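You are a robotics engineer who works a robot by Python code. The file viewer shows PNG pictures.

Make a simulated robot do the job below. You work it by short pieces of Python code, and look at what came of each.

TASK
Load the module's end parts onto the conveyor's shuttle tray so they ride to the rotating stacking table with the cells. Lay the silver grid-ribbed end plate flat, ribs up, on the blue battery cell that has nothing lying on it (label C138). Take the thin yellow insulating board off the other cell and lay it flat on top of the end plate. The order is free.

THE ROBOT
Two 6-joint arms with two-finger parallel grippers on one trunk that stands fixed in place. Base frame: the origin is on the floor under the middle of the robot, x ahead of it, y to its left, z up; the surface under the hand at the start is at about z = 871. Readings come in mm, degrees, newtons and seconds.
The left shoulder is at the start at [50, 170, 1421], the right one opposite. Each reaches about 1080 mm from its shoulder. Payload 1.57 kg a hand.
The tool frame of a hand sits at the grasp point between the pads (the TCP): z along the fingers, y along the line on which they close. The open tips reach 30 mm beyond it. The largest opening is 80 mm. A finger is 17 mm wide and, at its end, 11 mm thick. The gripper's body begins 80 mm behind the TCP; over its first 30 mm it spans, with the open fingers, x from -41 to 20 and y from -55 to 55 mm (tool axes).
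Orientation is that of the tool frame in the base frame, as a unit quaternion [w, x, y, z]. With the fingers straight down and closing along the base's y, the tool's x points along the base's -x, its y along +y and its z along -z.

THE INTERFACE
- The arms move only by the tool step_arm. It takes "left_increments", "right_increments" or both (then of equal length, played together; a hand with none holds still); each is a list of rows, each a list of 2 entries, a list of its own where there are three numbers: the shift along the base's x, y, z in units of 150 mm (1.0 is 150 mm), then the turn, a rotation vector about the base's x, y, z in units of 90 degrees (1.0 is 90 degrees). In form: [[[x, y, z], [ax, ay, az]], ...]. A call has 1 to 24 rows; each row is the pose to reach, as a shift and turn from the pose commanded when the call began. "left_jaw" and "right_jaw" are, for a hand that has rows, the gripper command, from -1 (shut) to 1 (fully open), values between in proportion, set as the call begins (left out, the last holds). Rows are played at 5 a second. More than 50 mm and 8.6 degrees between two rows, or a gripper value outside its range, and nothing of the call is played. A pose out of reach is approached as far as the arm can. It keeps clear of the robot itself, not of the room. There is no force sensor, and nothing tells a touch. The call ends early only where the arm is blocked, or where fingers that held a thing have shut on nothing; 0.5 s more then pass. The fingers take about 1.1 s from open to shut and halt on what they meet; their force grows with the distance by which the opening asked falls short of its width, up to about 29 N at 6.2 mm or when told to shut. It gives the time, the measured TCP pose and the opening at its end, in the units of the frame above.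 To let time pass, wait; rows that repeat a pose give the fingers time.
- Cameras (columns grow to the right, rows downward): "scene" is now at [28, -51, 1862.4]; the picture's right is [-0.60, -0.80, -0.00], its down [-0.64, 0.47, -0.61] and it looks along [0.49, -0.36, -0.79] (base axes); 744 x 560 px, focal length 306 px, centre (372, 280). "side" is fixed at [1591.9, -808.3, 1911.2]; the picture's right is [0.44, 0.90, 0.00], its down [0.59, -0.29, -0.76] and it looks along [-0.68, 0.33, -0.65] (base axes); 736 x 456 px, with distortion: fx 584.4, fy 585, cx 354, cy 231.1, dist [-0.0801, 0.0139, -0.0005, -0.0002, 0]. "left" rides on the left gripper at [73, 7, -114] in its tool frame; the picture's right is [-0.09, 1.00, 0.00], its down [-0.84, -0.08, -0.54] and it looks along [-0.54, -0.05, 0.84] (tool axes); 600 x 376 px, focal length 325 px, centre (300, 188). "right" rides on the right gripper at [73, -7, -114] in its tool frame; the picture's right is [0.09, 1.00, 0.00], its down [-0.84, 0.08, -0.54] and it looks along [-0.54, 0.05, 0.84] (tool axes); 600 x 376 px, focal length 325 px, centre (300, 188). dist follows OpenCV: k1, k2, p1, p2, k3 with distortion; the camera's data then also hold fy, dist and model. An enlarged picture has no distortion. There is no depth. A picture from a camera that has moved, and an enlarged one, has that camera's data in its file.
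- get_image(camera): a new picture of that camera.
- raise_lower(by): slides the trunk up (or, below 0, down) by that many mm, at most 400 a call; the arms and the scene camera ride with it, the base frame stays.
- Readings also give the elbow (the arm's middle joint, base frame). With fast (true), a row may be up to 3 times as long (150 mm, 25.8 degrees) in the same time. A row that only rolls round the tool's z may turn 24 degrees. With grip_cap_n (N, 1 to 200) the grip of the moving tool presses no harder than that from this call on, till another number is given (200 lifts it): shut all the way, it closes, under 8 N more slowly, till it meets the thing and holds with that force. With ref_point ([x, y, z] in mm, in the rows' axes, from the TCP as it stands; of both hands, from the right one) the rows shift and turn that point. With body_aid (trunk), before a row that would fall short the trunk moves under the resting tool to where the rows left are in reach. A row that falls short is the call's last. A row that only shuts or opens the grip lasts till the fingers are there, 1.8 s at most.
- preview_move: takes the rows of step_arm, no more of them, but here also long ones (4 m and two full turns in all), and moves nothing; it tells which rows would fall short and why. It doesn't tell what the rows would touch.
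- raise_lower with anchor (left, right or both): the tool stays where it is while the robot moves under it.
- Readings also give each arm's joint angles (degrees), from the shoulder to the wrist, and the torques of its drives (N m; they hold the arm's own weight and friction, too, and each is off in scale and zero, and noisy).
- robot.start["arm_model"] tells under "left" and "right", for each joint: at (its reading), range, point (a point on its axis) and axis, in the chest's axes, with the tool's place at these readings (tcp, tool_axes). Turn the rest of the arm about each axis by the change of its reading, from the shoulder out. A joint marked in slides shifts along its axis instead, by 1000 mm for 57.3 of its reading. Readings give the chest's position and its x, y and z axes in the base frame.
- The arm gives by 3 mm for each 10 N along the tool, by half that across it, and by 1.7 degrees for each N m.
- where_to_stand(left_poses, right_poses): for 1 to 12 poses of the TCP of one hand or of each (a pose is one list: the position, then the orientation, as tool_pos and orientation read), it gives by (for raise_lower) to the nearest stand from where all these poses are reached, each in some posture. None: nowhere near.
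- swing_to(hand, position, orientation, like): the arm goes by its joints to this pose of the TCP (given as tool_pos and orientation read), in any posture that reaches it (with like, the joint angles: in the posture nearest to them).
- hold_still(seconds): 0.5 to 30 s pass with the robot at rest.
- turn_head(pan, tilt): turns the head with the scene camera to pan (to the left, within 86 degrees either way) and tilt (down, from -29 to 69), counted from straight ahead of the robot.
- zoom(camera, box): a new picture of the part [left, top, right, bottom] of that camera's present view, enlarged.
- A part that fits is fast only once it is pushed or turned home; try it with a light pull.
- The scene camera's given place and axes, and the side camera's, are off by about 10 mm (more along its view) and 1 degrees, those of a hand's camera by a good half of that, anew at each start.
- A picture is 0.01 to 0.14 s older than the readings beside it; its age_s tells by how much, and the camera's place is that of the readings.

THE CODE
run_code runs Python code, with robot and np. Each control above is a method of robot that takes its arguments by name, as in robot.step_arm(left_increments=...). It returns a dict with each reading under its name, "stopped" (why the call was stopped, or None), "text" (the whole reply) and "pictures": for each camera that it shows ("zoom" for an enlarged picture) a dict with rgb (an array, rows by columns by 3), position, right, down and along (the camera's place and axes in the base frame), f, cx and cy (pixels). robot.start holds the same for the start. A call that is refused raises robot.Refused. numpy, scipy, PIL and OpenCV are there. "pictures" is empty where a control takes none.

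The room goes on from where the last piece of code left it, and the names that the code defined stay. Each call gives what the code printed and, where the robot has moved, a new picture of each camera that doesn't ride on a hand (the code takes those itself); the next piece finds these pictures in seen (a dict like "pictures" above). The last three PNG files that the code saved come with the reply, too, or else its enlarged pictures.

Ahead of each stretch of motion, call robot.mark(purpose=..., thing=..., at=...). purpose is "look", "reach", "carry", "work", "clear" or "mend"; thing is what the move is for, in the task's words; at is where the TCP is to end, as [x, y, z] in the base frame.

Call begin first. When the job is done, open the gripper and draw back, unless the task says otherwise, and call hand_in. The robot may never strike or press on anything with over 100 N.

Request:
begin()

```text
The code runs in /workdir/runs/start0.
clock: 0.0
left_tool_pos: [793.4, 170.5, 1201.5]
left_orientation: [0.0, 0.0, 1.0, 0.0]
left_width: 79.8
left_joint angles: [0.0, 0.0, 9.0, 10.7, 0.0, -90.0, 0.0]
left_joint torques: [0.06, 0.0, -0.15, -0.16, 0.01, -0.01, 0.02]
left_elbow: [695.3, 172.8, 1420.7]
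right_tool_pos: [430.3, -536.3, 1199.8]
right_orientation: [0.0, 0.0, 1.0, -0.001]
right_width: 80.0
right_joint angles: [43.9, 0.0, 3.8, 3.4, 0.0, -90.0, -44.0]
right_joint torques: [0.02, 0.04, -0.42, 0.01, -0.02, -0.01, 0.01]
right_elbow: [357.3, -464.7, 1422.1]
trunk travel left (down, up): [-926.0, 44.0]
chest position: [0.9, -0.9, 1421.0]
chest axes: [[1.0, 0.0004, -0.0005], [-0.0004, 1.0, 0.0005], [0.0005, -0.0005, 1.0]]
head pan, tilt: [-36.7, 52.6]
at 0 s; pictures: scene, side
```

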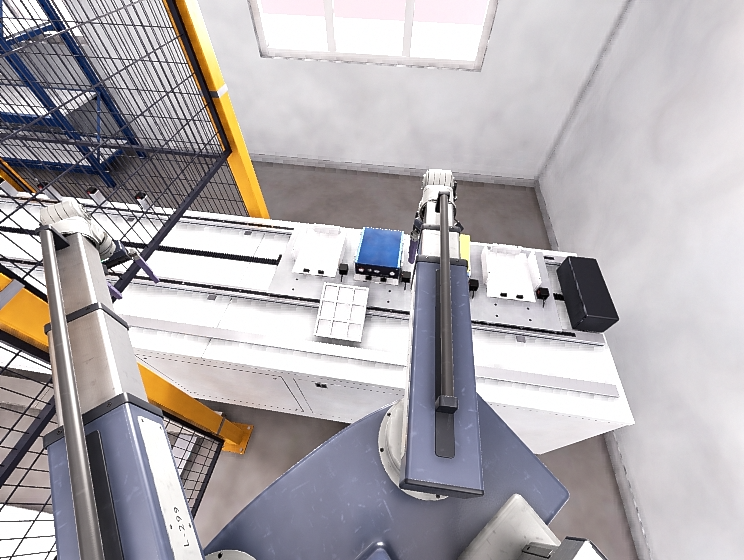

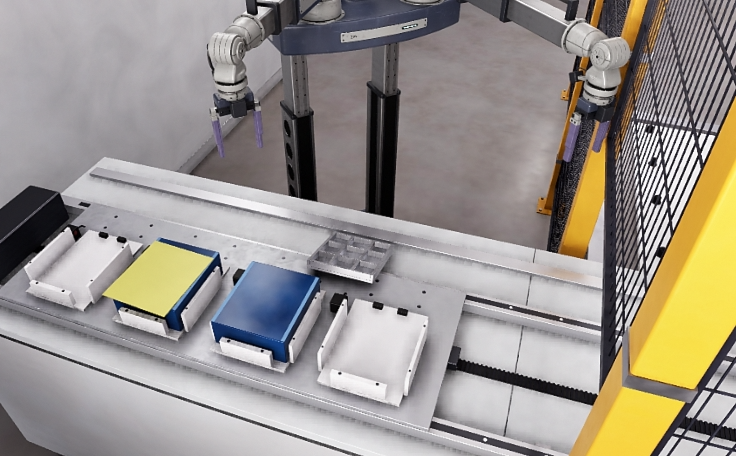

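```python
import json
from PIL import Image
print({k:v for k,v in robot.start.items() if k not in ('pictures','text')})
for c,p in robot.start['pictures'].items():
    print(c,{k:v for k,v in p.items() if k!='rgb'})
def save(p,name):
    Image.fromarray(p['rgb']).save(name)
z1=robot.zoom(camera='side',box=[280,210,420,300])['pictures']['zoom']
z2=robot.zoom(camera='side',box=[90,220,350,385])['pictures']['zoom']
z3=robot.zoom(camera='scene',box=[280,210,480,360])['pictures']['zoom']
for z in (z1,z2,z3): print({k:v for k,v in z.items() if k!='rgb'}, z['rgb'].shape)
save(z1,'z1.png');save(z2,'z2.png');save(z3,'z3.png')
```

```text
{'stopped': None, 'clock': 0.0, 'left_tool_pos': [793.4, 170.5, 1201.5], 'left_orientation': [0.0, 0.0, 1.0, 0.0], 'left_width': 79.8, 'left_joint angles': [0.0, 0.0, 9.0, 10.7, 0.0, -90.0, 0.0], 'left_joint torques': [0.06, 0.0, -0.15, -0.16, 0.01, -0.01, 0.02], 'left_elbow': [695.3, 172.8, 1420.7], 'right_tool_pos': [430.3, -536.3, 1199.8], 'right_orientation': [0.0, 0.0, 1.0, -0.001], 'right_width': 80.0, 'right_joint angles': [43.9, 0.0, 3.8, 3.4, 0.0, -90.0, -44.0], 'right_joint torques': [0.02, 0.04, -0.42, 0.01, -0.02, -0.01, 0.01], 'right_elbow': [357.3, -464.7, 1422.1], 'trunk travel left (down, up)': [-926.0, 44.0], 'chest position': [0.9, -0.9, 1421.0], 'chest axes': [[1.0, 0.0004, -0.0005], [-0.0004, 1.0, 0.0005], [0.0005, -0.0005, 1.0]], 'head pan, tilt': [-36.7, 52.6], 'arm_model': {'left': {'at': [0.0, 0.0, 8.98, 10.65, 0.0, -90.01, 0.0], 'range': [[-107.0, 107.0], [0.0, 0.0], [0.0, 14.0], [0.0, 14.0], [-164.0, 164.0], [-115.0, 115.0], [-172.0, 172.0]], 'point': [[49.4, 170.7, -109.4], [49.3, 170.7, 0.6], [486.0, 170.7, 0.8], [691.9, 170.7, 0.9], [691.9, 170.7, 0.9], [791.9, 170.7, 1.0], [791.9, 170.7, -64.0]], 'axis': [[-0.0005,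 0.0005, 1.0], [0.0, 0.0, 0.0], [1.0, 0.0, 0.0005], [1.0, 0.0, 0.0005], [-1.0, 0.0, -0.0005], [0.0, -1.0, 0.0005], [-0.0004, 0.0005, 1.0]], 'slides': [False, False, True, True, False, False, False], 'tcp': [792.0, 170.6, -219.0], 'tool_axes': [[-1.0, 0.0, -0.0004], [0.0, 1.0, -0.0005], [0.0004, -0.0005, -1.0]]}, 'right': {'at': [43.93, 0.0, 3.85, 3.44, 0.0, -90.0, -43.95], 'range': [[-107.0, 107.0], [0.0, 0.0], [0.0, 14.0], [0.0, 14.0], [-164.0, 164.0], [-115.0, 115.0], [-172.0, 172.0]], 'point': [[49.4, -169.3, -109.2], [49.3, -169.3, 0.8], [299.4, -410.1, 1.0], [357.0, -465.6, 1.1], [357.0, -465.6, 1.1], [429.0, -535.0, 1.2], [429.1, -535.1, -63.8]], 'axis': [[0.0005, -0.0005, -1.0], [0.0, 0.0, 0.0], [0.7202, -0.6937, 0.0007], [0.7202, -0.6937, 0.0007], [0.7202, -0.6937, 0.0007], [-0.6937, -0.7202, 0.0001], [0.0004, -0.0005, -1.0]], 'slides': [False, False, True, True, False, False, False], 'tcp': [429.1, -535.1, -218.8], 'tool_axes': [[-1.0, -0.0004, -0.0004], [-0.0004, 1.0, -0.0005], [0.0004, -0.0005, -1.0]]}}}
scene {'position': array([  28. ,  -51. , 1862.4]), 'right': array([-5.968e-01, -8.024e-01, -1.000e-04]), 'down': array([-0.6375,  0.4742, -0.6073]), 'along': array([ 0.4873, -0.3623, -0.7945]), 'f': 305.8, 'cx': 372.0, 'cy': 280.0, 'age_s': 0.039}
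right {'position': array([ 356.6, -543.4, 1316. ]), 'right': array([-9.250e-02,  9.957e-01,  2.000e-04]), 'down': array([0.837 , 0.0776, 0.5416]), 'along': array([ 0.5392,  0.0503, -0.8406]), 'f': 325.2, 'cx': 300.0, 'cy': 188.0, 'age_s': 0.022}
left {'position': array([ 718.6,  176.6, 1314.7]), 'right': array([9.090e-02, 9.959e-01, 3.000e-04]), 'down': array([ 0.8378, -0.0766,  0.5405]), 'along': array([ 0.5384, -0.0489, -0.8413]), 'f': 325.2, 'cx': 300.0, 'cy': 188.0, 'age_s': 0.03}
side {'position': array([1591.9, -808.3, 1911.2]), 'right': array([0.4415, 0.8973, 0.    ]), 'down': array([ 0.5856, -0.2882, -0.7576]), 'along': array([-0.6798,  0.3345, -0.6527]), 'f': 584.4, 'cx': 354.0, 'cy': 231.1, 'fy': 585.0, 'dist': array([-0.0801,  0.0139, -0.0005, -0.0002,  0.    ]), 'model': 'radial', 'age_s': 0.052}
{'position': array([1591.9, -808.3, 1911.2]), 'right': array([0.4415, 0.8973, 0.    ]), 'down': array([ 0.5856, -0.2882, -0.7576]), 'along': array([-0.6798,  0.3345, -0.6527]), 'f': 2947.9, 'cx': 388.2, 'cy': 106.5, 'age_s': 0.052} (454, 736, 3)
{'position': array([1591.9, -808.3, 1911.2]), 'right': array([0.4415, 0.8973, 0.    ]), 'down': array([ 0.5856, -0.2882, -0.7576]), 'along': array([-0.6798,  0.3345, -0.6527]), 'f': 1575.9, 'cx': 737.3, 'cy': 30.1, 'age_s': 0.052} (454, 736, 3)
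{'position': array([  28. ,  -51. , 1862.4]), 'right': array([-5.968e-01, -8.024e-01, -1.000e-04]), 'down': array([-0.6375,  0.4742, -0.6073]), 'along': array([ 0.4873, -0.3623, -0.7945]), 'f': 1137.6, 'cx': 342.2, 'cy': 261.4, 'age_s': 0.039} (560, 744, 3)
at 0 s; pictures: z1.png, z2.png, z3.png
```

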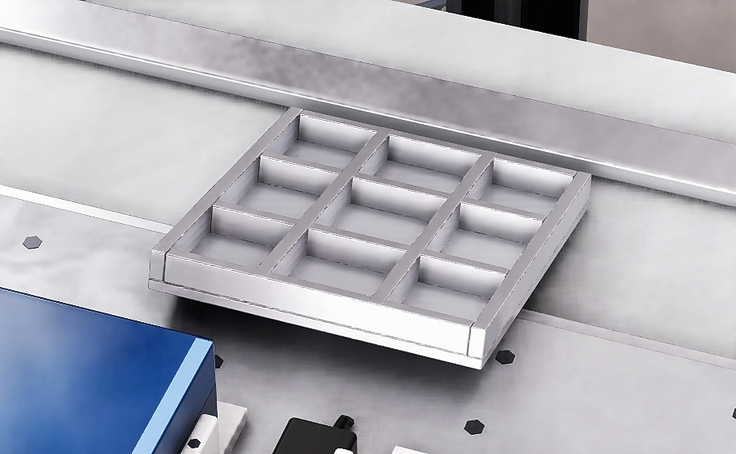

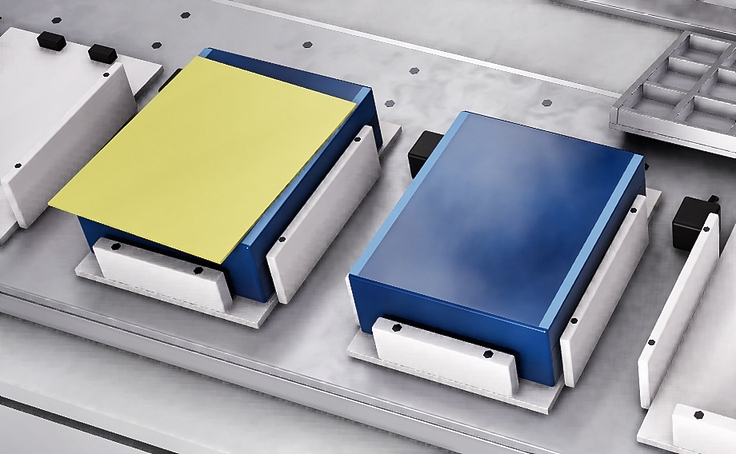

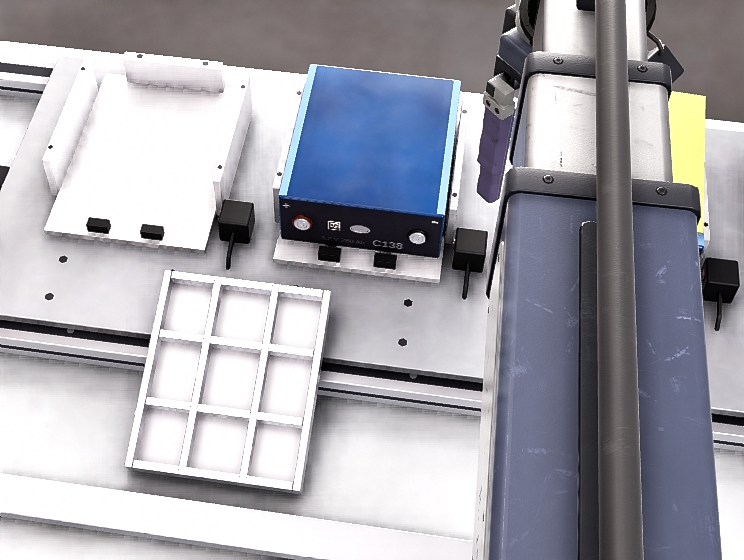

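```python
pr=robot.get_image(camera='right')['pictures']['right']
pl=robot.get_image(camera='left')['pictures']['left']
def up(p,name,s=2):
    im=Image.fromarray(p['rgb']); im.resize((im.width*s,im.height*s),Image.LANCZOS).save(name)
up(pr,'r.png');up(pl,'l.png')
print({k:v for k,v in pr.items() if k!='rgb'})
up(robot.start['pictures']['scene'],'s.png')
```

```text
{'position': array([ 356.6, -543.4, 1316. ]), 'right': array([-9.250e-02,  9.957e-01,  2.000e-04]), 'down': array([0.837 , 0.0776, 0.5416]), 'along': array([ 0.5392,  0.0503, -0.8406]), 'f': 325.2, 'cx': 300.0, 'cy': 188.0, 'age_s': 0.022}
at 0 s; pictures: r.png, l.png, s.png
```

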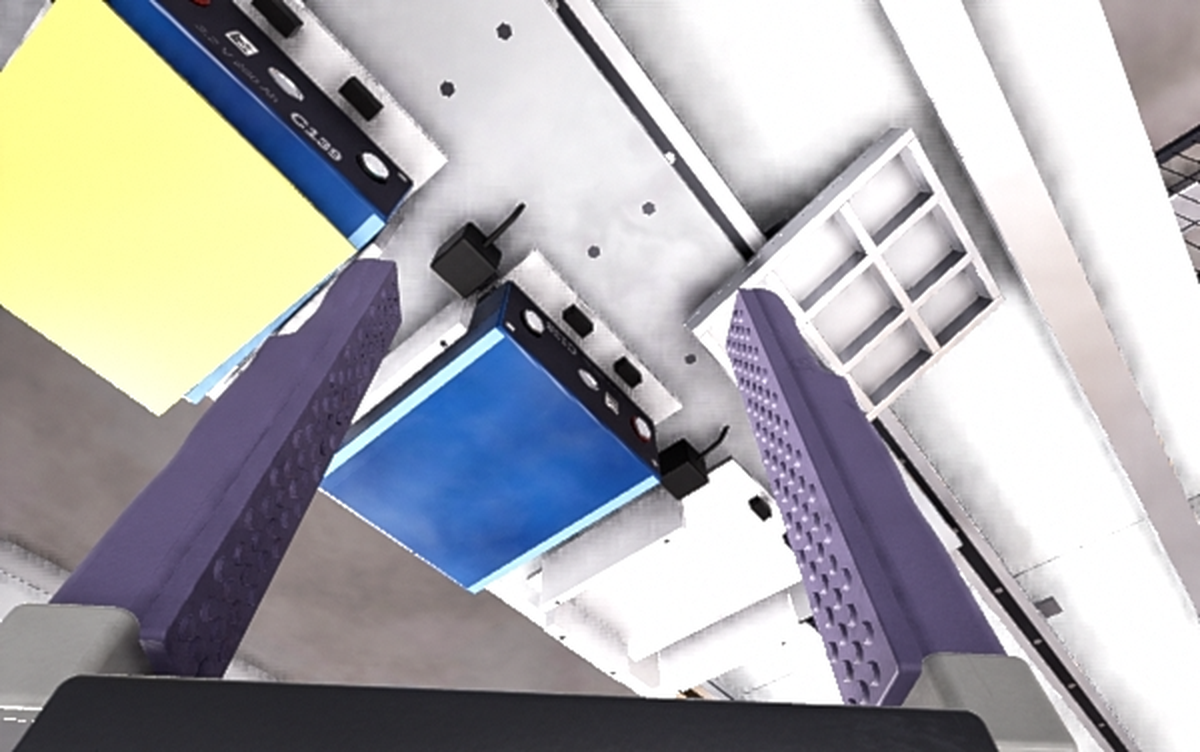

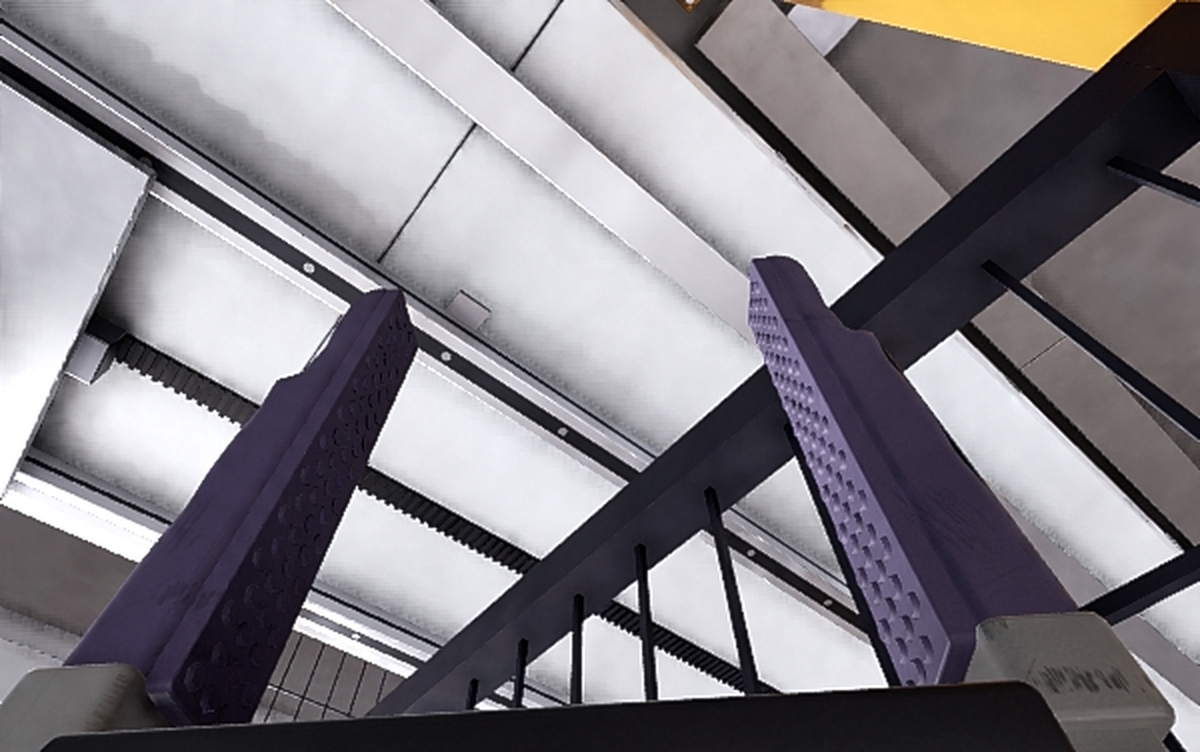

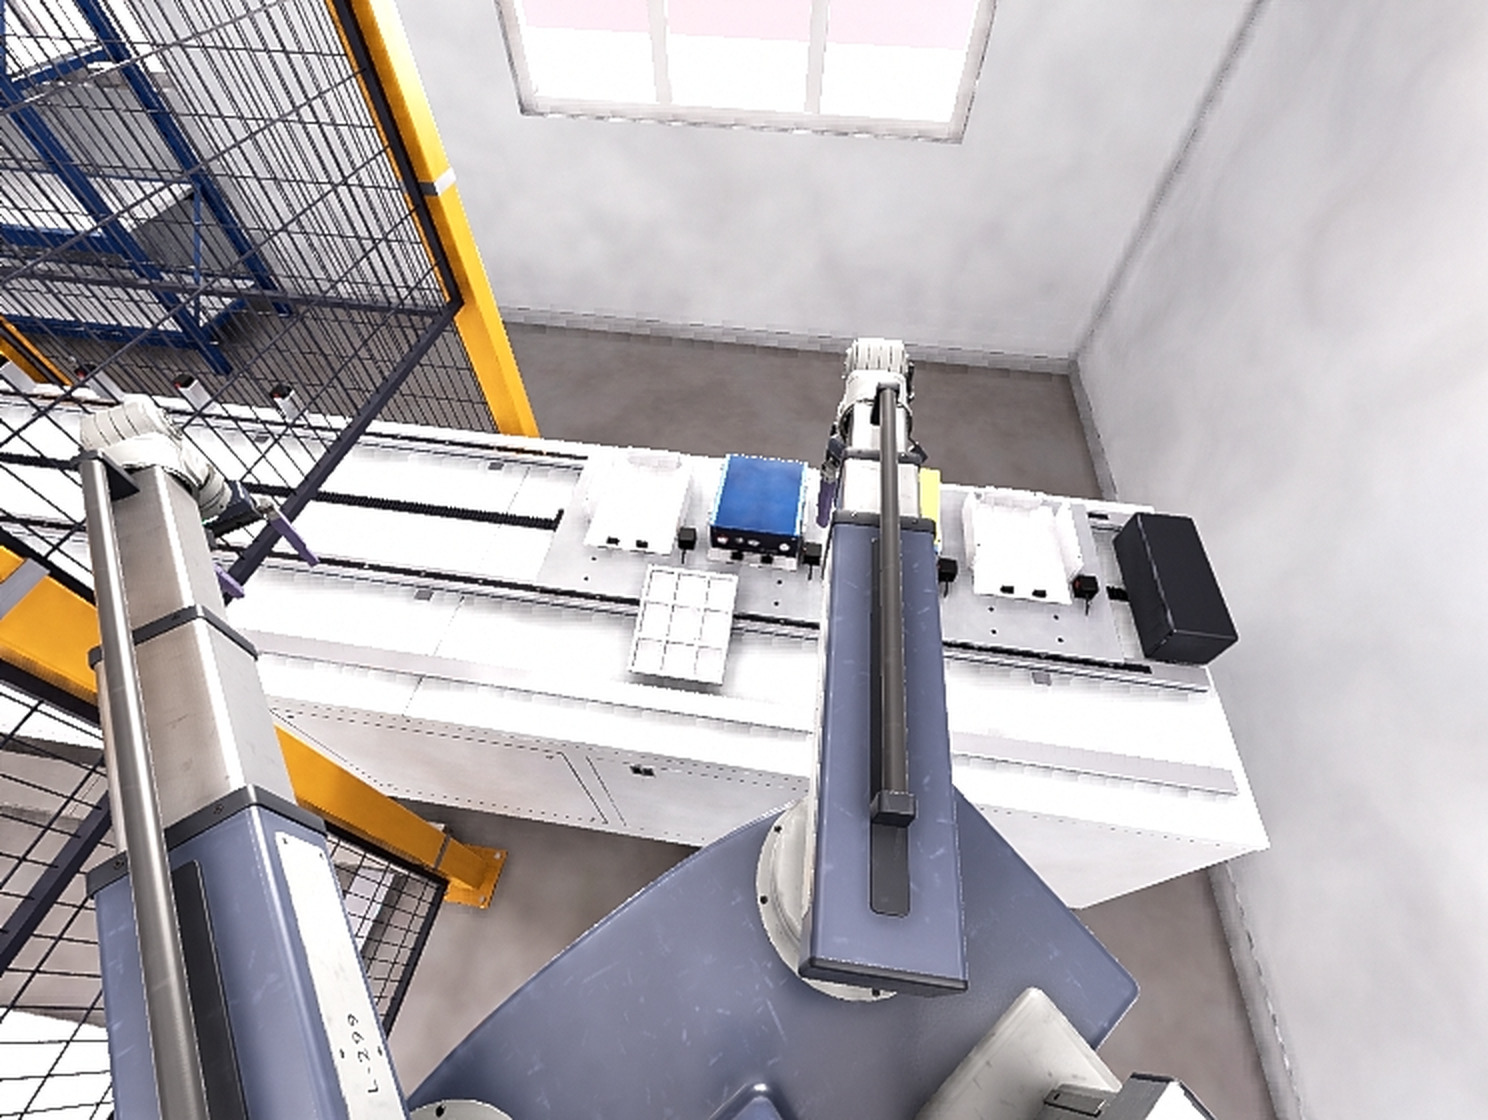

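```python
Z={}
def zm(name,cam,box,s=None):
    z=robot.zoom(camera=cam,box=box)['pictures']['zoom']; Z[name]=z
    print(name,z['rgb'].shape,z['f'],z['cx'],z['cy'])
    save(z,name+'.png'); return z
Z['z1']=z1;Z['z2']=z2;Z['z3']=z3
zm('r_plate','right',[320,50,520,220])
zm('r_cell','right',[150,120,360,310])
zm('r_board','right',[0,0,240,220])
```

```text
r_plate (376, 600, 3) 719.3 34.6 305.2
r_cell (376, 600, 3) 643.5 389.1 134.6
r_board (376, 600, 3) 555.8 512.7 321.3
at 0 s; pictures: r_plate.png, r_cell.png, r_board.png
```

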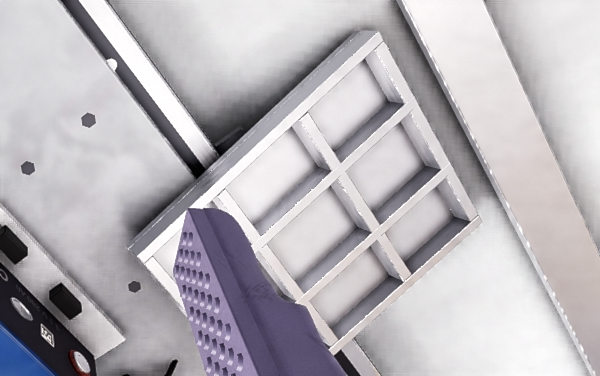

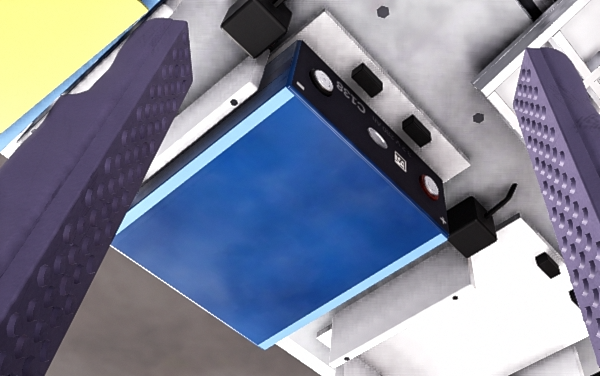

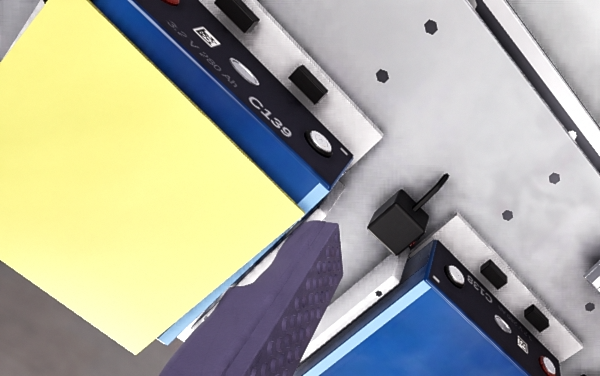

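```python
np.set_printoptions(precision=1,suppress=True,linewidth=160)
def ray(p,u,v):
    d=p['along']+p['right']*(u-p['cx'])/p['f']+p['down']*(v-p['cy'])/p.get('fy',p['f'])
    return np.array(p['position'],float),d/np.linalg.norm(d)
def tri(obs):
    A=np.zeros((3,3));b=np.zeros(3);rs=[]
    for n,u,v in obs:
        o,d=ray(Z[n],u,v);M=np.eye(3)-np.outer(d,d);A+=M;b+=M@o;rs.append((o,M))
    X=np.linalg.solve(A,b)
    return X,[round(float(np.linalg.norm(M@(X-o))),1) for o,M in rs]
def onz(p,u,v,z):
    o,d=ray(p,u,v);return o+d*(z-o[2])/d[2]
def proj(p,X):
    d=np.array(X,float)-p['position'];w=d@p['along']
    return np.stack([p['cx']+p['f']*(d@p['right'])/w,p['cy']+p.get('fy',p['f'])*(d@p['down'])/w],-1)
obs={
'cNL':[('z3',279,196),('z2',644,155),('r_cell',448,237)],
'cNR':[('z3',445,213),('z2',463,111),('r_cell',289,86)],
'cFL':[('z3',310,64),('z2',547,331),('r_cell',264,349)],
'cFR':[('z3',461,80),('z2',349,274)],
'pNL':[('z3',125,465),('z1',591,174),('r_plate',481,220)],
'pNR':[('z3',301,488),('z1',291,107),('r_plate',383,38)],
'pFL':[('z3',165,270),('z1',485,330)],
'pFR':[('z3',331,290),('z1',151,249),('r_plate',138,257)],
'bNL':[('z2',357,103),('r_board',305,213)],
'bFL':[('z2',220,264),('r_board',136,355)],
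'dNL':[('z2',371,88),('r_board',330,190)],
'dFL':[('z2',250,247),('r_board',165,345)],
}
for k,o in obs.items(): print(k,*tri(o))
```

```text
cNL [ 695.2 -463.4  942.8] [6.8, 6.3, 8.1]
cNR [ 571.6 -587.1  944.5] [7.3, 8.4, 8.0]
cFL [ 838.3 -607.   944.9] [6.8, 6.1, 8.0]
cFR [ 717.3 -726.9  950.6] [5.4, 5.4]
pNL [ 571.1 -188.7  836.9] [9.3, 5.0, 11.1]
pNR [ 448.5 -312.4  840.7] [6.9, 6.0, 8.1]
pFL [ 715.2 -327.8  909.5] [2.2, 2.2]
pFR [ 586.  -451.4  904. ] [6.8, 6.3, 8.1]
bNL [ 519.9 -668.1  943.8] [7.8, 7.8]
bFL [ 655.9 -818.4  946.2] [7.7, 7.7]
dNL [ 502.6 -650.5  940.2] [7.5, 7.5]
dFL [ 645.7 -793.4  943.6] [8.4, 8.4]
at 0 s; pictures: none, as the robot has not moved
```

```python
def pv(**k):
    try:
        r=robot.preview_move(**k);print(r['text']);return r
    except robot.Refused as e: print('REF',e)
pv(right_increments=[[[0,0,-0.2],[0,0,0]]])
pv(right_increments=[[[0,0,-1],[0,0,0]]])
pv(right_increments=[[[0,0,-2],[0,0,0]]])
pv(right_increments=[[[0,0,-2],[0,0,0]]],left_increments=[[[-2,0,-2],[0,0,0]]])
pv(left_increments=[[[-2.2,0,0],[0,0,0]]])
pv(right_increments=[[[1,-1,0],[-0.4,-0.4,0]]])
zm('s_left','side',[500,0,736,300])
zm('s_body','side',[180,0,480,200])
zm('sc_left','scene',[0,130,300,460])
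```

```text
right hand would fall short: row 1 (row 1: the arm can't take that pose from this posture; short by 30.0 mm and 0.0 degrees; no clear posture reaches the last pose from here; with body_aid the robot looks for a place from which the rows are in reach)
right hand would fall short: row 1 (row 1: the arm can't take that pose from this posture; short by 149.0 mm and 0.0 degrees; the last pose is in reach with the trunk moved by -150.0 mm; with body_aid the robot looks for a place from which the rows are in reach)
right hand would fall short: row 1 (row 1: the arm can't take that pose from this posture; short by 299.0 mm and 0.0 degrees; the last pose is in reach with the trunk moved by -300.0 mm; with body_aid the robot looks for a place from which the rows are in reach)
left hand would fall short: row 1 (row 1: the arm can't take that pose from this posture; short by 423.0 mm and 0.0 degrees; the last pose is in reach with the trunk moved by -300.0 mm; with body_aid the robot looks for a place from which the rows are in reach)
right hand would fall short: row 1 (row 1: the arm can't take that pose from this posture; short by 300.0 mm and 0.0 degrees; the last pose is in reach with the trunk moved by -300.0 mm; with body_aid the robot looks for a place from which the rows are in reach)
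every row is in reach
right hand would fall short: row 1 (row 1: the arm can't take that pose from this posture; short by 177.0 mm and 43.0 degrees; no clear posture reaches the last pose from here; with body_aid the robot looks for a place from which the rows are in reach)
s_left (454, 736, 3) 847.9 151.0 350.5
s_body (454, 736, 3) 1300.6 422.8 523.5
sc_left (560, 744, 3) 518.9 631.3 254.5
at 0 s; pictures: scene, side, s_left.png, s_body.png, sc_left.png
```

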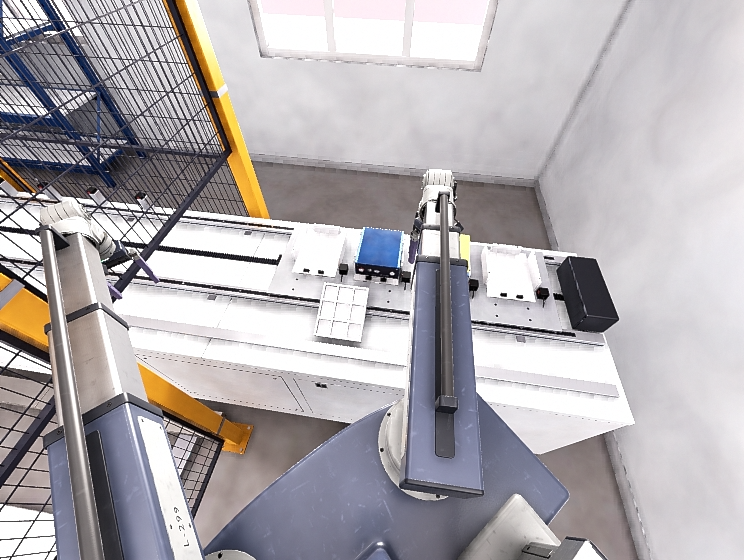

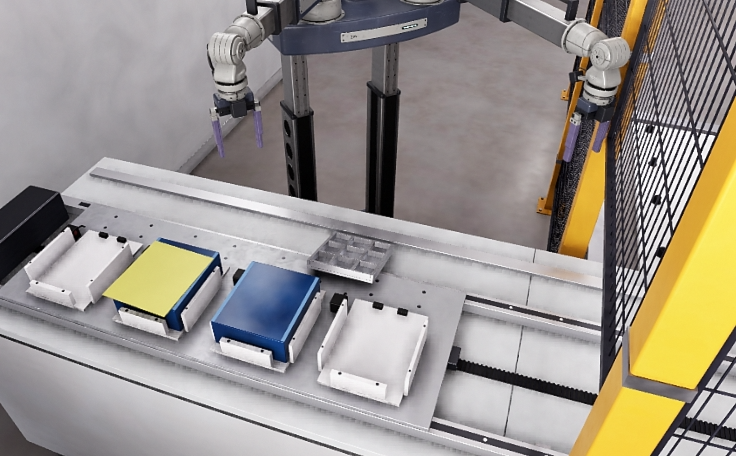

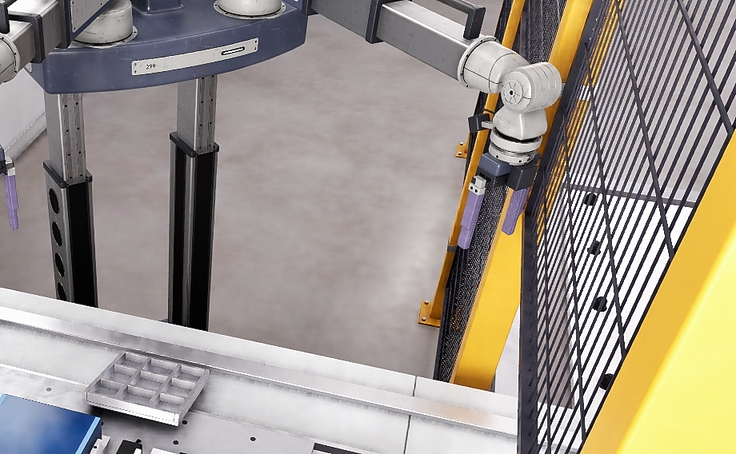

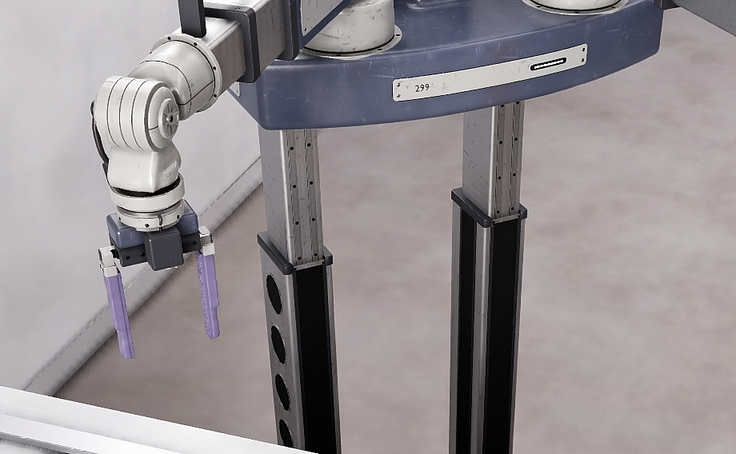

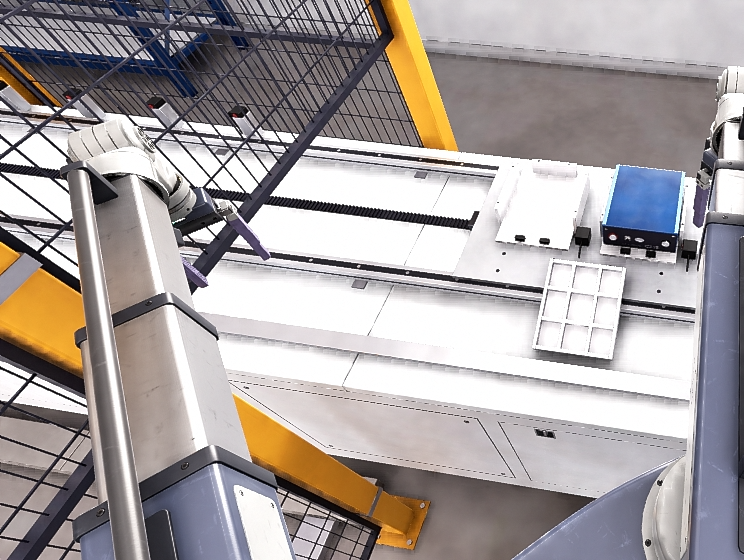

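```python
zm('sc_plate','scene',[280,265,404,358])
zm('sc_cell','scene',[320,215,444,308])
zm('s_cell','side',[190,255,340,370])
```

```text
sc_plate (560, 744, 3) 1834.8 552.0 91.0
sc_cell (560, 744, 3) 1834.8 312.0 391.0
s_cell (454, 736, 3) 2281.9 718.9 -93.5
at 0 s; pictures: sc_plate.png, sc_cell.png, s_cell.png
```

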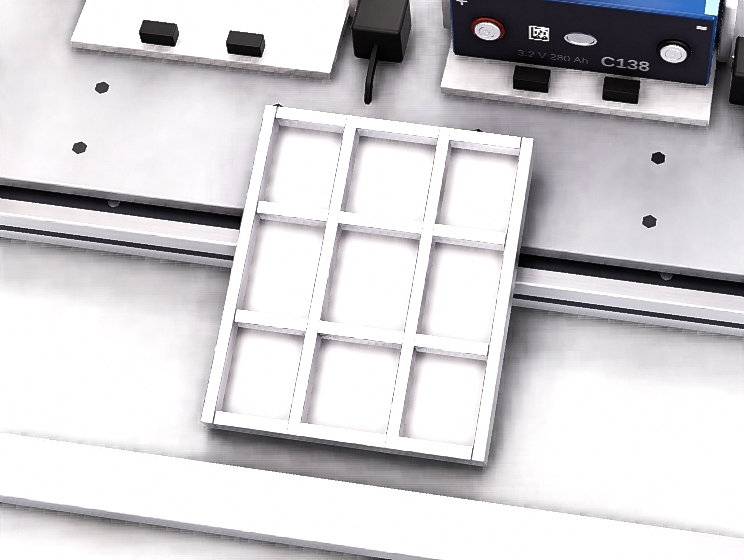

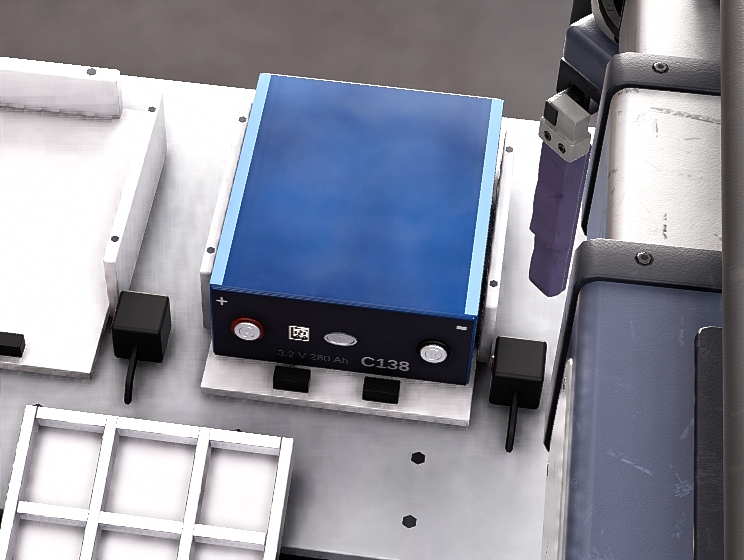

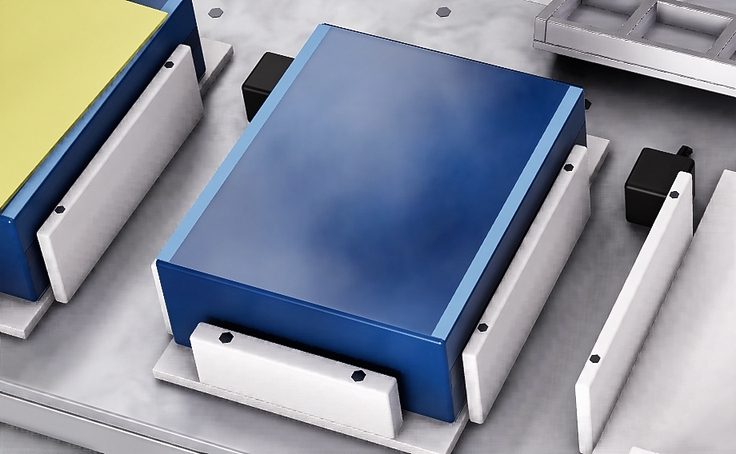

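```python
zm('s_board','side',[90,230,240,340])
zm('s_rtip','side',[180,90,302,166])
zm('s_ltip','side',[525,95,647,171])
```

```text
s_board (454, 736, 3) 2371.2 1145.8 4.1
s_rtip (454, 736, 3) 3428.1 1036.6 836.2
s_ltip (454, 736, 3) 3361.9 -991.7 801.5
at 0 s; pictures: s_board.png, s_rtip.png, s_ltip.png
```

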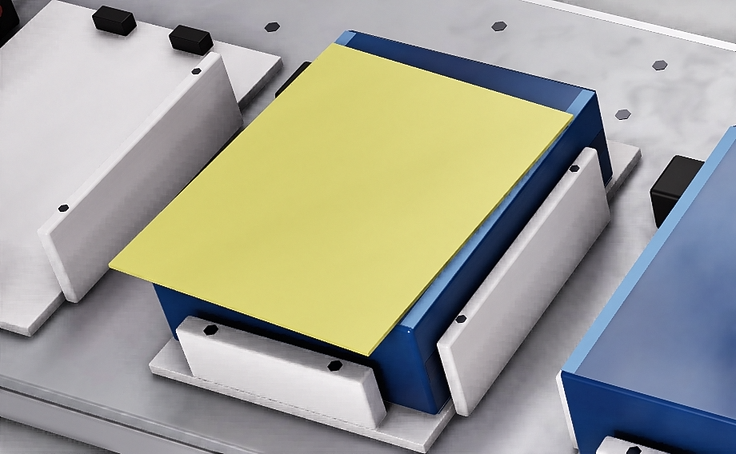

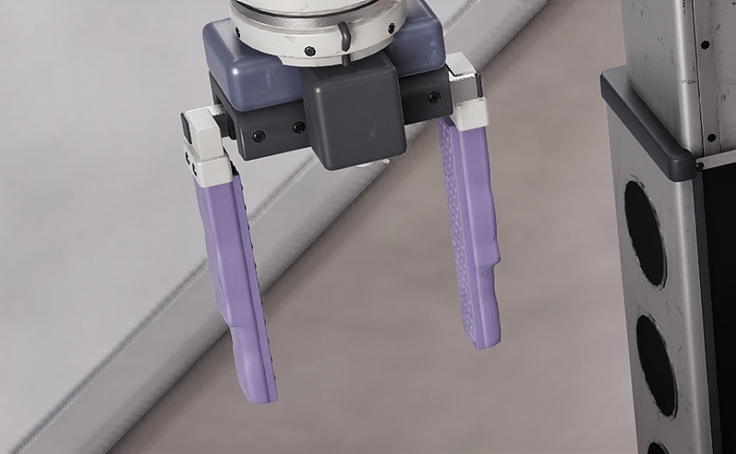

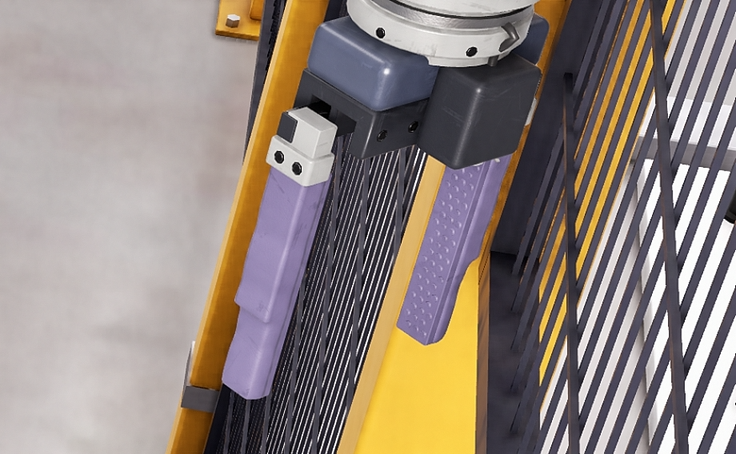

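```python
def zm2(name,cam,box):
    z=zm(name,cam,box); up(z,name+'.png'); return z
zm2('r_p1','right',[335,100,445,175])
zm2('r_p2','right',[400,58,520,160])
zm('sc_ltip','scene',[70,230,194,323])
```

```text
r_p1 (376, 600, 3) 1630.3 -151.2 441.2
r_p2 (376, 600, 3) 1198.8 -289.8 479.2
sc_ltip (560, 744, 3) 1834.8 1812.0 301.0
at 0 s; pictures: r_p1.png, r_p2.png, sc_ltip.png
```

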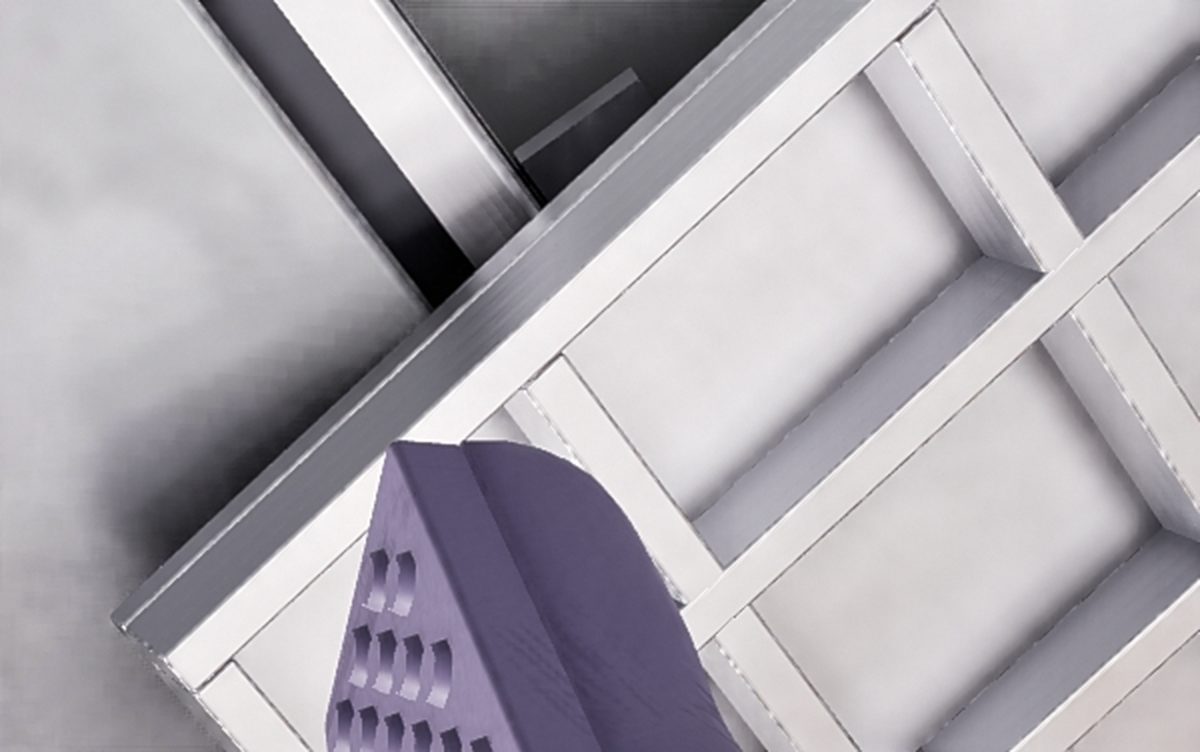

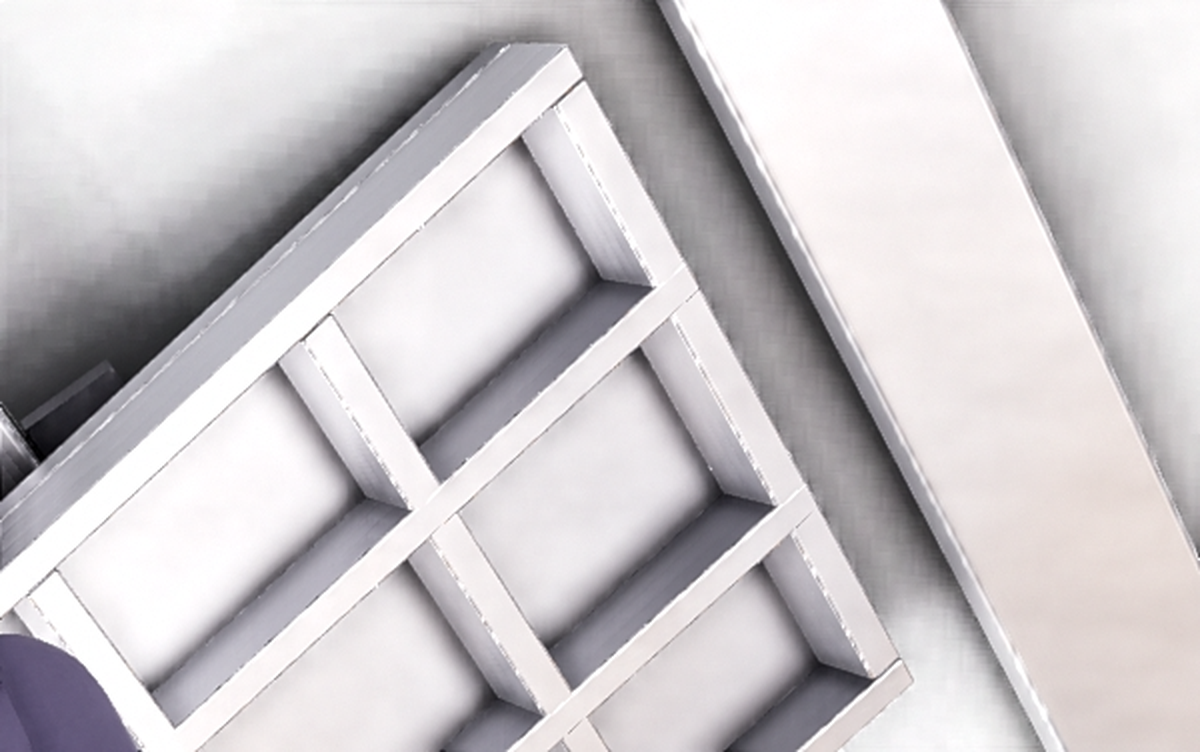

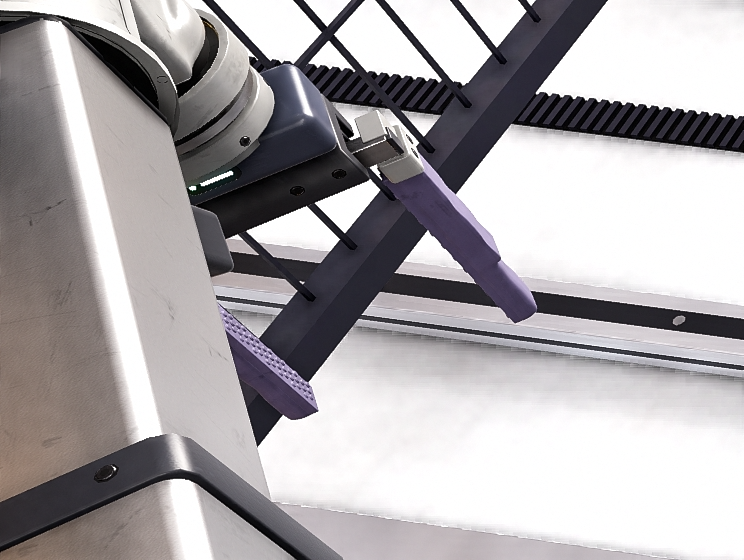

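```python
from scipy.spatial.transform import Rotation as Rot
from scipy.optimize import least_squares
CAM={n:('right' if n.startswith('r_') else 'scene' if n.startswith('sc_') or n=='z3' else 'side') for n in Z}
corr={c:np.zeros(6) for c in ('right','scene','side')}
def cam(n,cr=None):
    p=Z[n];c=(cr or corr)[CAM[n]]
    R=np.stack([p['right'],p['down'],p['along']],1)
    U_,_,V_=np.linalg.svd(R);R=U_@V_
    R2=R@Rot.from_rotvec(np.radians(c[3:])).as_matrix()
    return dict(position=p['position']+R@c[:3],right=R2[:,0],down=R2[:,1],along=R2[:,2],f=p['f'],cx=p['cx'],cy=p['cy'],rgb=p['rgb'])
def Rq(q): return Rot.from_quat([q[1],q[2],q[3],q[0]]).as_matrix()
S=robot.start
def tp(h,p,r=S): return np.array(r[h+'_tool_pos'])+Rq(r[h+'_orientation'])@np.array(p,float)
known=[(tp('right',[8.5,40,30]),'r_p1',195.5,220.5),(tp('right',[8.5,-40,30]),'r_board',338,222),(tp('right',[-8.5,-40,30]),'r_board',343,272),(tp('right',[-8.5,40,30]),'r_plate',173,270),
(tp('right',[-8.5,-40,30]),'s_rtip',278,400),(tp('right',[-8.5,40,30]),'s_rtip',476,350),(tp('right',[8.5,40,30]),'s_rtip',463,328),
(tp('left',[-8.5,40,30]),'s_ltip',424,345),(tp('left',[8.5,40,30]),'s_ltip',397,324),(tp('left',[-8.5,-40,30]),'s_ltip',271,393),
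(tp('left',[8.5,40,30]),'sc_ltip',318,410),(tp('left',[-8.5,40,30]),'sc_ltip',311,385),(tp('left',[8.5,-40,30]),'sc_ltip',515,323)]
for X,n,u,v in known: print(n,proj(cam(n),X)-[u,v])
obs={
'B1':[('sc_cell',418,458),('s_cell',444,12),('r_board',507,215),('z1',32,242)],
'B2':[('sc_cell',409,521),('r_board',554,178)],
'B3':[('s_board',623,114),('r_board',382,75)],
'B4':[('s_board',659,65),('r_board',431,27)],
'n1':[('sc_cell',210,250),('s_cell',569,167)],
'n2':[('sc_cell',242,119),('s_cell',483,327)],
'n3':[('sc_cell',493,283),('r_cell',234,102)],
'n4':[('sc_cell',115,238),('s_cell',674,194),('r_cell',455,297)],
'n5':[('sc_cell',151,109),('s_cell',595,358),('r_cell',346,358)],
'cNL':[('sc_cell',211,284),('s_cell',583,88),('r_cell',448,237)],
'cNR':[('sc_cell',477,315),('s_cell',321,23),('r_cell',287,87)],
'cFL':[('sc_cell',261,73),('s_cell',444,340),('r_cell',264,349)],
'cFR':[('sc_cell',504,99),('s_cell',157,259)],
'pNL':[('sc_plate',201,421),('z1',591,174),('r_p2',457,340.5)],
'pNR':[('sc_plate',486,461),('z1',291,107),('r_p2',283.5,23)],
'pFL':[('sc_plate',266,105),('z1',485,330)],
'pFR':[('sc_plate',535,138),('z1',151,249),('r_p1',83,328.5)],
'pFRb':[('z1',148,288),('r_p1',56,310)],
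'bNL':[('s_board',574,114),('r_board',305,213)],
'bFL':[('s_board',369,352),('r_board',136,355)],
}
s2=np.sqrt(.5)
def uw(X): X=np.array(X,float);return np.stack([(X[...,0]-X[...,1])*s2,(X[...,0]+X[...,1])*s2,X[...,2]],-1)
def xy(U): U=np.array(U,float);return np.stack([(U[...,0]+U[...,1])*s2,(-U[...,0]+U[...,1])*s2,U[...,2]],-1)
groups=[['B1','B2','B3','B4'],['n1','n2','n3','n4','n5'],['cNL','cNR','cFL','cFR'],['bNL','bFL'],['pNL','pNR']]
def BA():
    keys=list(obs);cs=['right','scene','side']
    x0=np.concatenate([np.zeros(18)]+[tri(obs[k])[0] for k in keys])
    def res(x):
        cr={c:x[6*i:6*i+6] for i,c in enumerate(cs)};C={n:cam(n,cr) for n in CAM}
        P={k:x[18+3*i:21+3*i] for i,k in enumerate(keys)};r=[]
        for c,s in zip(cs,(.55,1,1)): r+=list(cr[c]/(s*np.array([7,7,12,.7,.7,.7])))
        for k in keys:
            for n,u,v in obs[k]: r+=list((proj(C[n],P[k])-[u+.5,v+.5])/1.0)
        for X,n,u,v in known:
            d=np.linalg.norm(X-C[n]['position']); r+=list((proj(C[n],X)-[u+.5,v+.5])/np.hypot(1.5,0.7*C[n]['f']/d))
        for g in groups:
            z=np.array([P[k][2] for k in g]); r+=list((z-z.mean())/.5)
        return np.array(r)
    s=least_squares(res,x0,loss='soft_l1')
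    for i,c in enumerate(cs): corr[c]=s.x[6*i:6*i+6];print(c,np.round(corr[c],2).tolist())
    P={k:s.x[18+3*i:21+3*i] for i,k in enumerate(keys)}
    for k in keys: print(k,P[k],uw(P[k]),[round(float(np.linalg.norm(proj(cam(n),P[k])-[u+.5,v+.5])),1) for n,u,v in obs[k]])
    print([ (n,np.round(proj(cam(n),X)-[u,v],1).tolist()) for X,n,u,v in known])
    return P
P=BA()
```

```text
r_p1 [67.5  7.4]
r_board [36.5  2.9]
r_board [33.8  6. ]
r_plate [27.8  6.5]
s_rtip [ -8.4 -23.7]
s_rtip [-12. -22.]
s_rtip [-12.8 -20.4]
s_ltip [-18.8 -27.4]
s_ltip [-21.9 -26.7]
s_ltip [-18.7 -27. ]
sc_ltip [19.4 27.1]
sc_ltip [18.7 26.8]
sc_ltip [10.8 27.8]
right [6.23, -1.36, 4.14, -0.73, 0.52, 0.33]
scene [-6.07, 4.73, 10.86, -0.28, 0.22, -0.36]
side [3.37, -0.82, 5.89, 0.4, -0.33, -0.2]
B1 [ 529.5 -491.7  891.5] [722.1  26.8 891.5] [22.7, 1.7, 35.8, 2.1]
B2 [ 503.2 -480.2  877.2] [695.4  16.2 877.2] [1.3, 5.9]
B3 [ 440.6 -620.7  871. ] [ 750.4 -127.4  871. ] [1.2, 0.7]
B4 [ 405.7 -585.7  871.9] [ 701.  -127.3  871.9] [1.8, 1.1]
n1 [ 725.3 -483.   929.3] [854.4 171.3 929.3] [0.5, 0.4]
n2 [ 814.  -571.5  929.2] [979.7 171.4 929.2] [0.3, 0.2]
n3 [ 591.7 -617.5  929.2] [855.  -18.2 929.2] [0.6, 0.6]
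n4 [ 771.4 -437.1  929.4] [854.5 236.4 929.4] [0.5, 0.2, 0.3]
n5 [ 860.1 -525.2  929.3] [979.5 236.8 929.3] [0.7, 0.2, 0.5]
cNL [ 686.5 -457.2  948.3] [808.7 162.1 948.3] [0.7, 0.5, 0.5]
cNR [ 565.4 -579.5  948.5] [809.5 -10.  948.5] [0.3, 0.4, 0.5]
cFL [ 828.  -597.9  948.2] [1008.3  162.7  948.2] [0.5, 0.2, 0.4]
cFR [ 706.1 -720.2  948.2] [1008.6  -10.   948.2] [0.6, 0.5]
pNL [ 563.7 -186.   847.2] [530.1 267.1 847.2] [0.9, 0.3, 0.4]
pNR [ 441.6 -309.   847.2] [530.7  93.8 847.2] [0.7, 0.1, 0.3]
pFL [ 700.7 -322.5  909.9] [723.5 267.4 909.9] [0.3, 0.3]
pFR [ 578.1 -445.3  910.1] [723.7  93.9 910.1] [0.3, 0.1, 0.1]
pFRb [ 583.5 -449.9  890.1] [730.8  94.5 890.1] [0.7, 0.4]
bNL [ 518.2 -661.   951.6] [ 833.9 -101.   951.6] [0.2, 0.3]
bFL [ 652.6 -809.1  951.8] [1033.6 -110.7  951.8] [0.4, 0.5]
[('r_p1', [-2.7, -6.9]), ('r_board', [3.5, -1.4]), ('r_board', [3.0, 3.3]), ('r_plate', [-2.0, 1.7]), ('s_rtip', [2.5, -1.5]), ('s_rtip', [-0.5, 0.7]), ('s_rtip', [-1.1, 2.2]), ('s_ltip', [1.8, 0.1]), ('s_ltip', [-1.6, 0.6]), ('s_ltip', [0.6, 0.3]), ('sc_ltip', [1.3, 0.3]), ('sc_ltip', [0.6, -0.4]), ('sc_ltip', [-3.3, 1.1])]
at 0 s; pictures: none, as the robot has not moved
```

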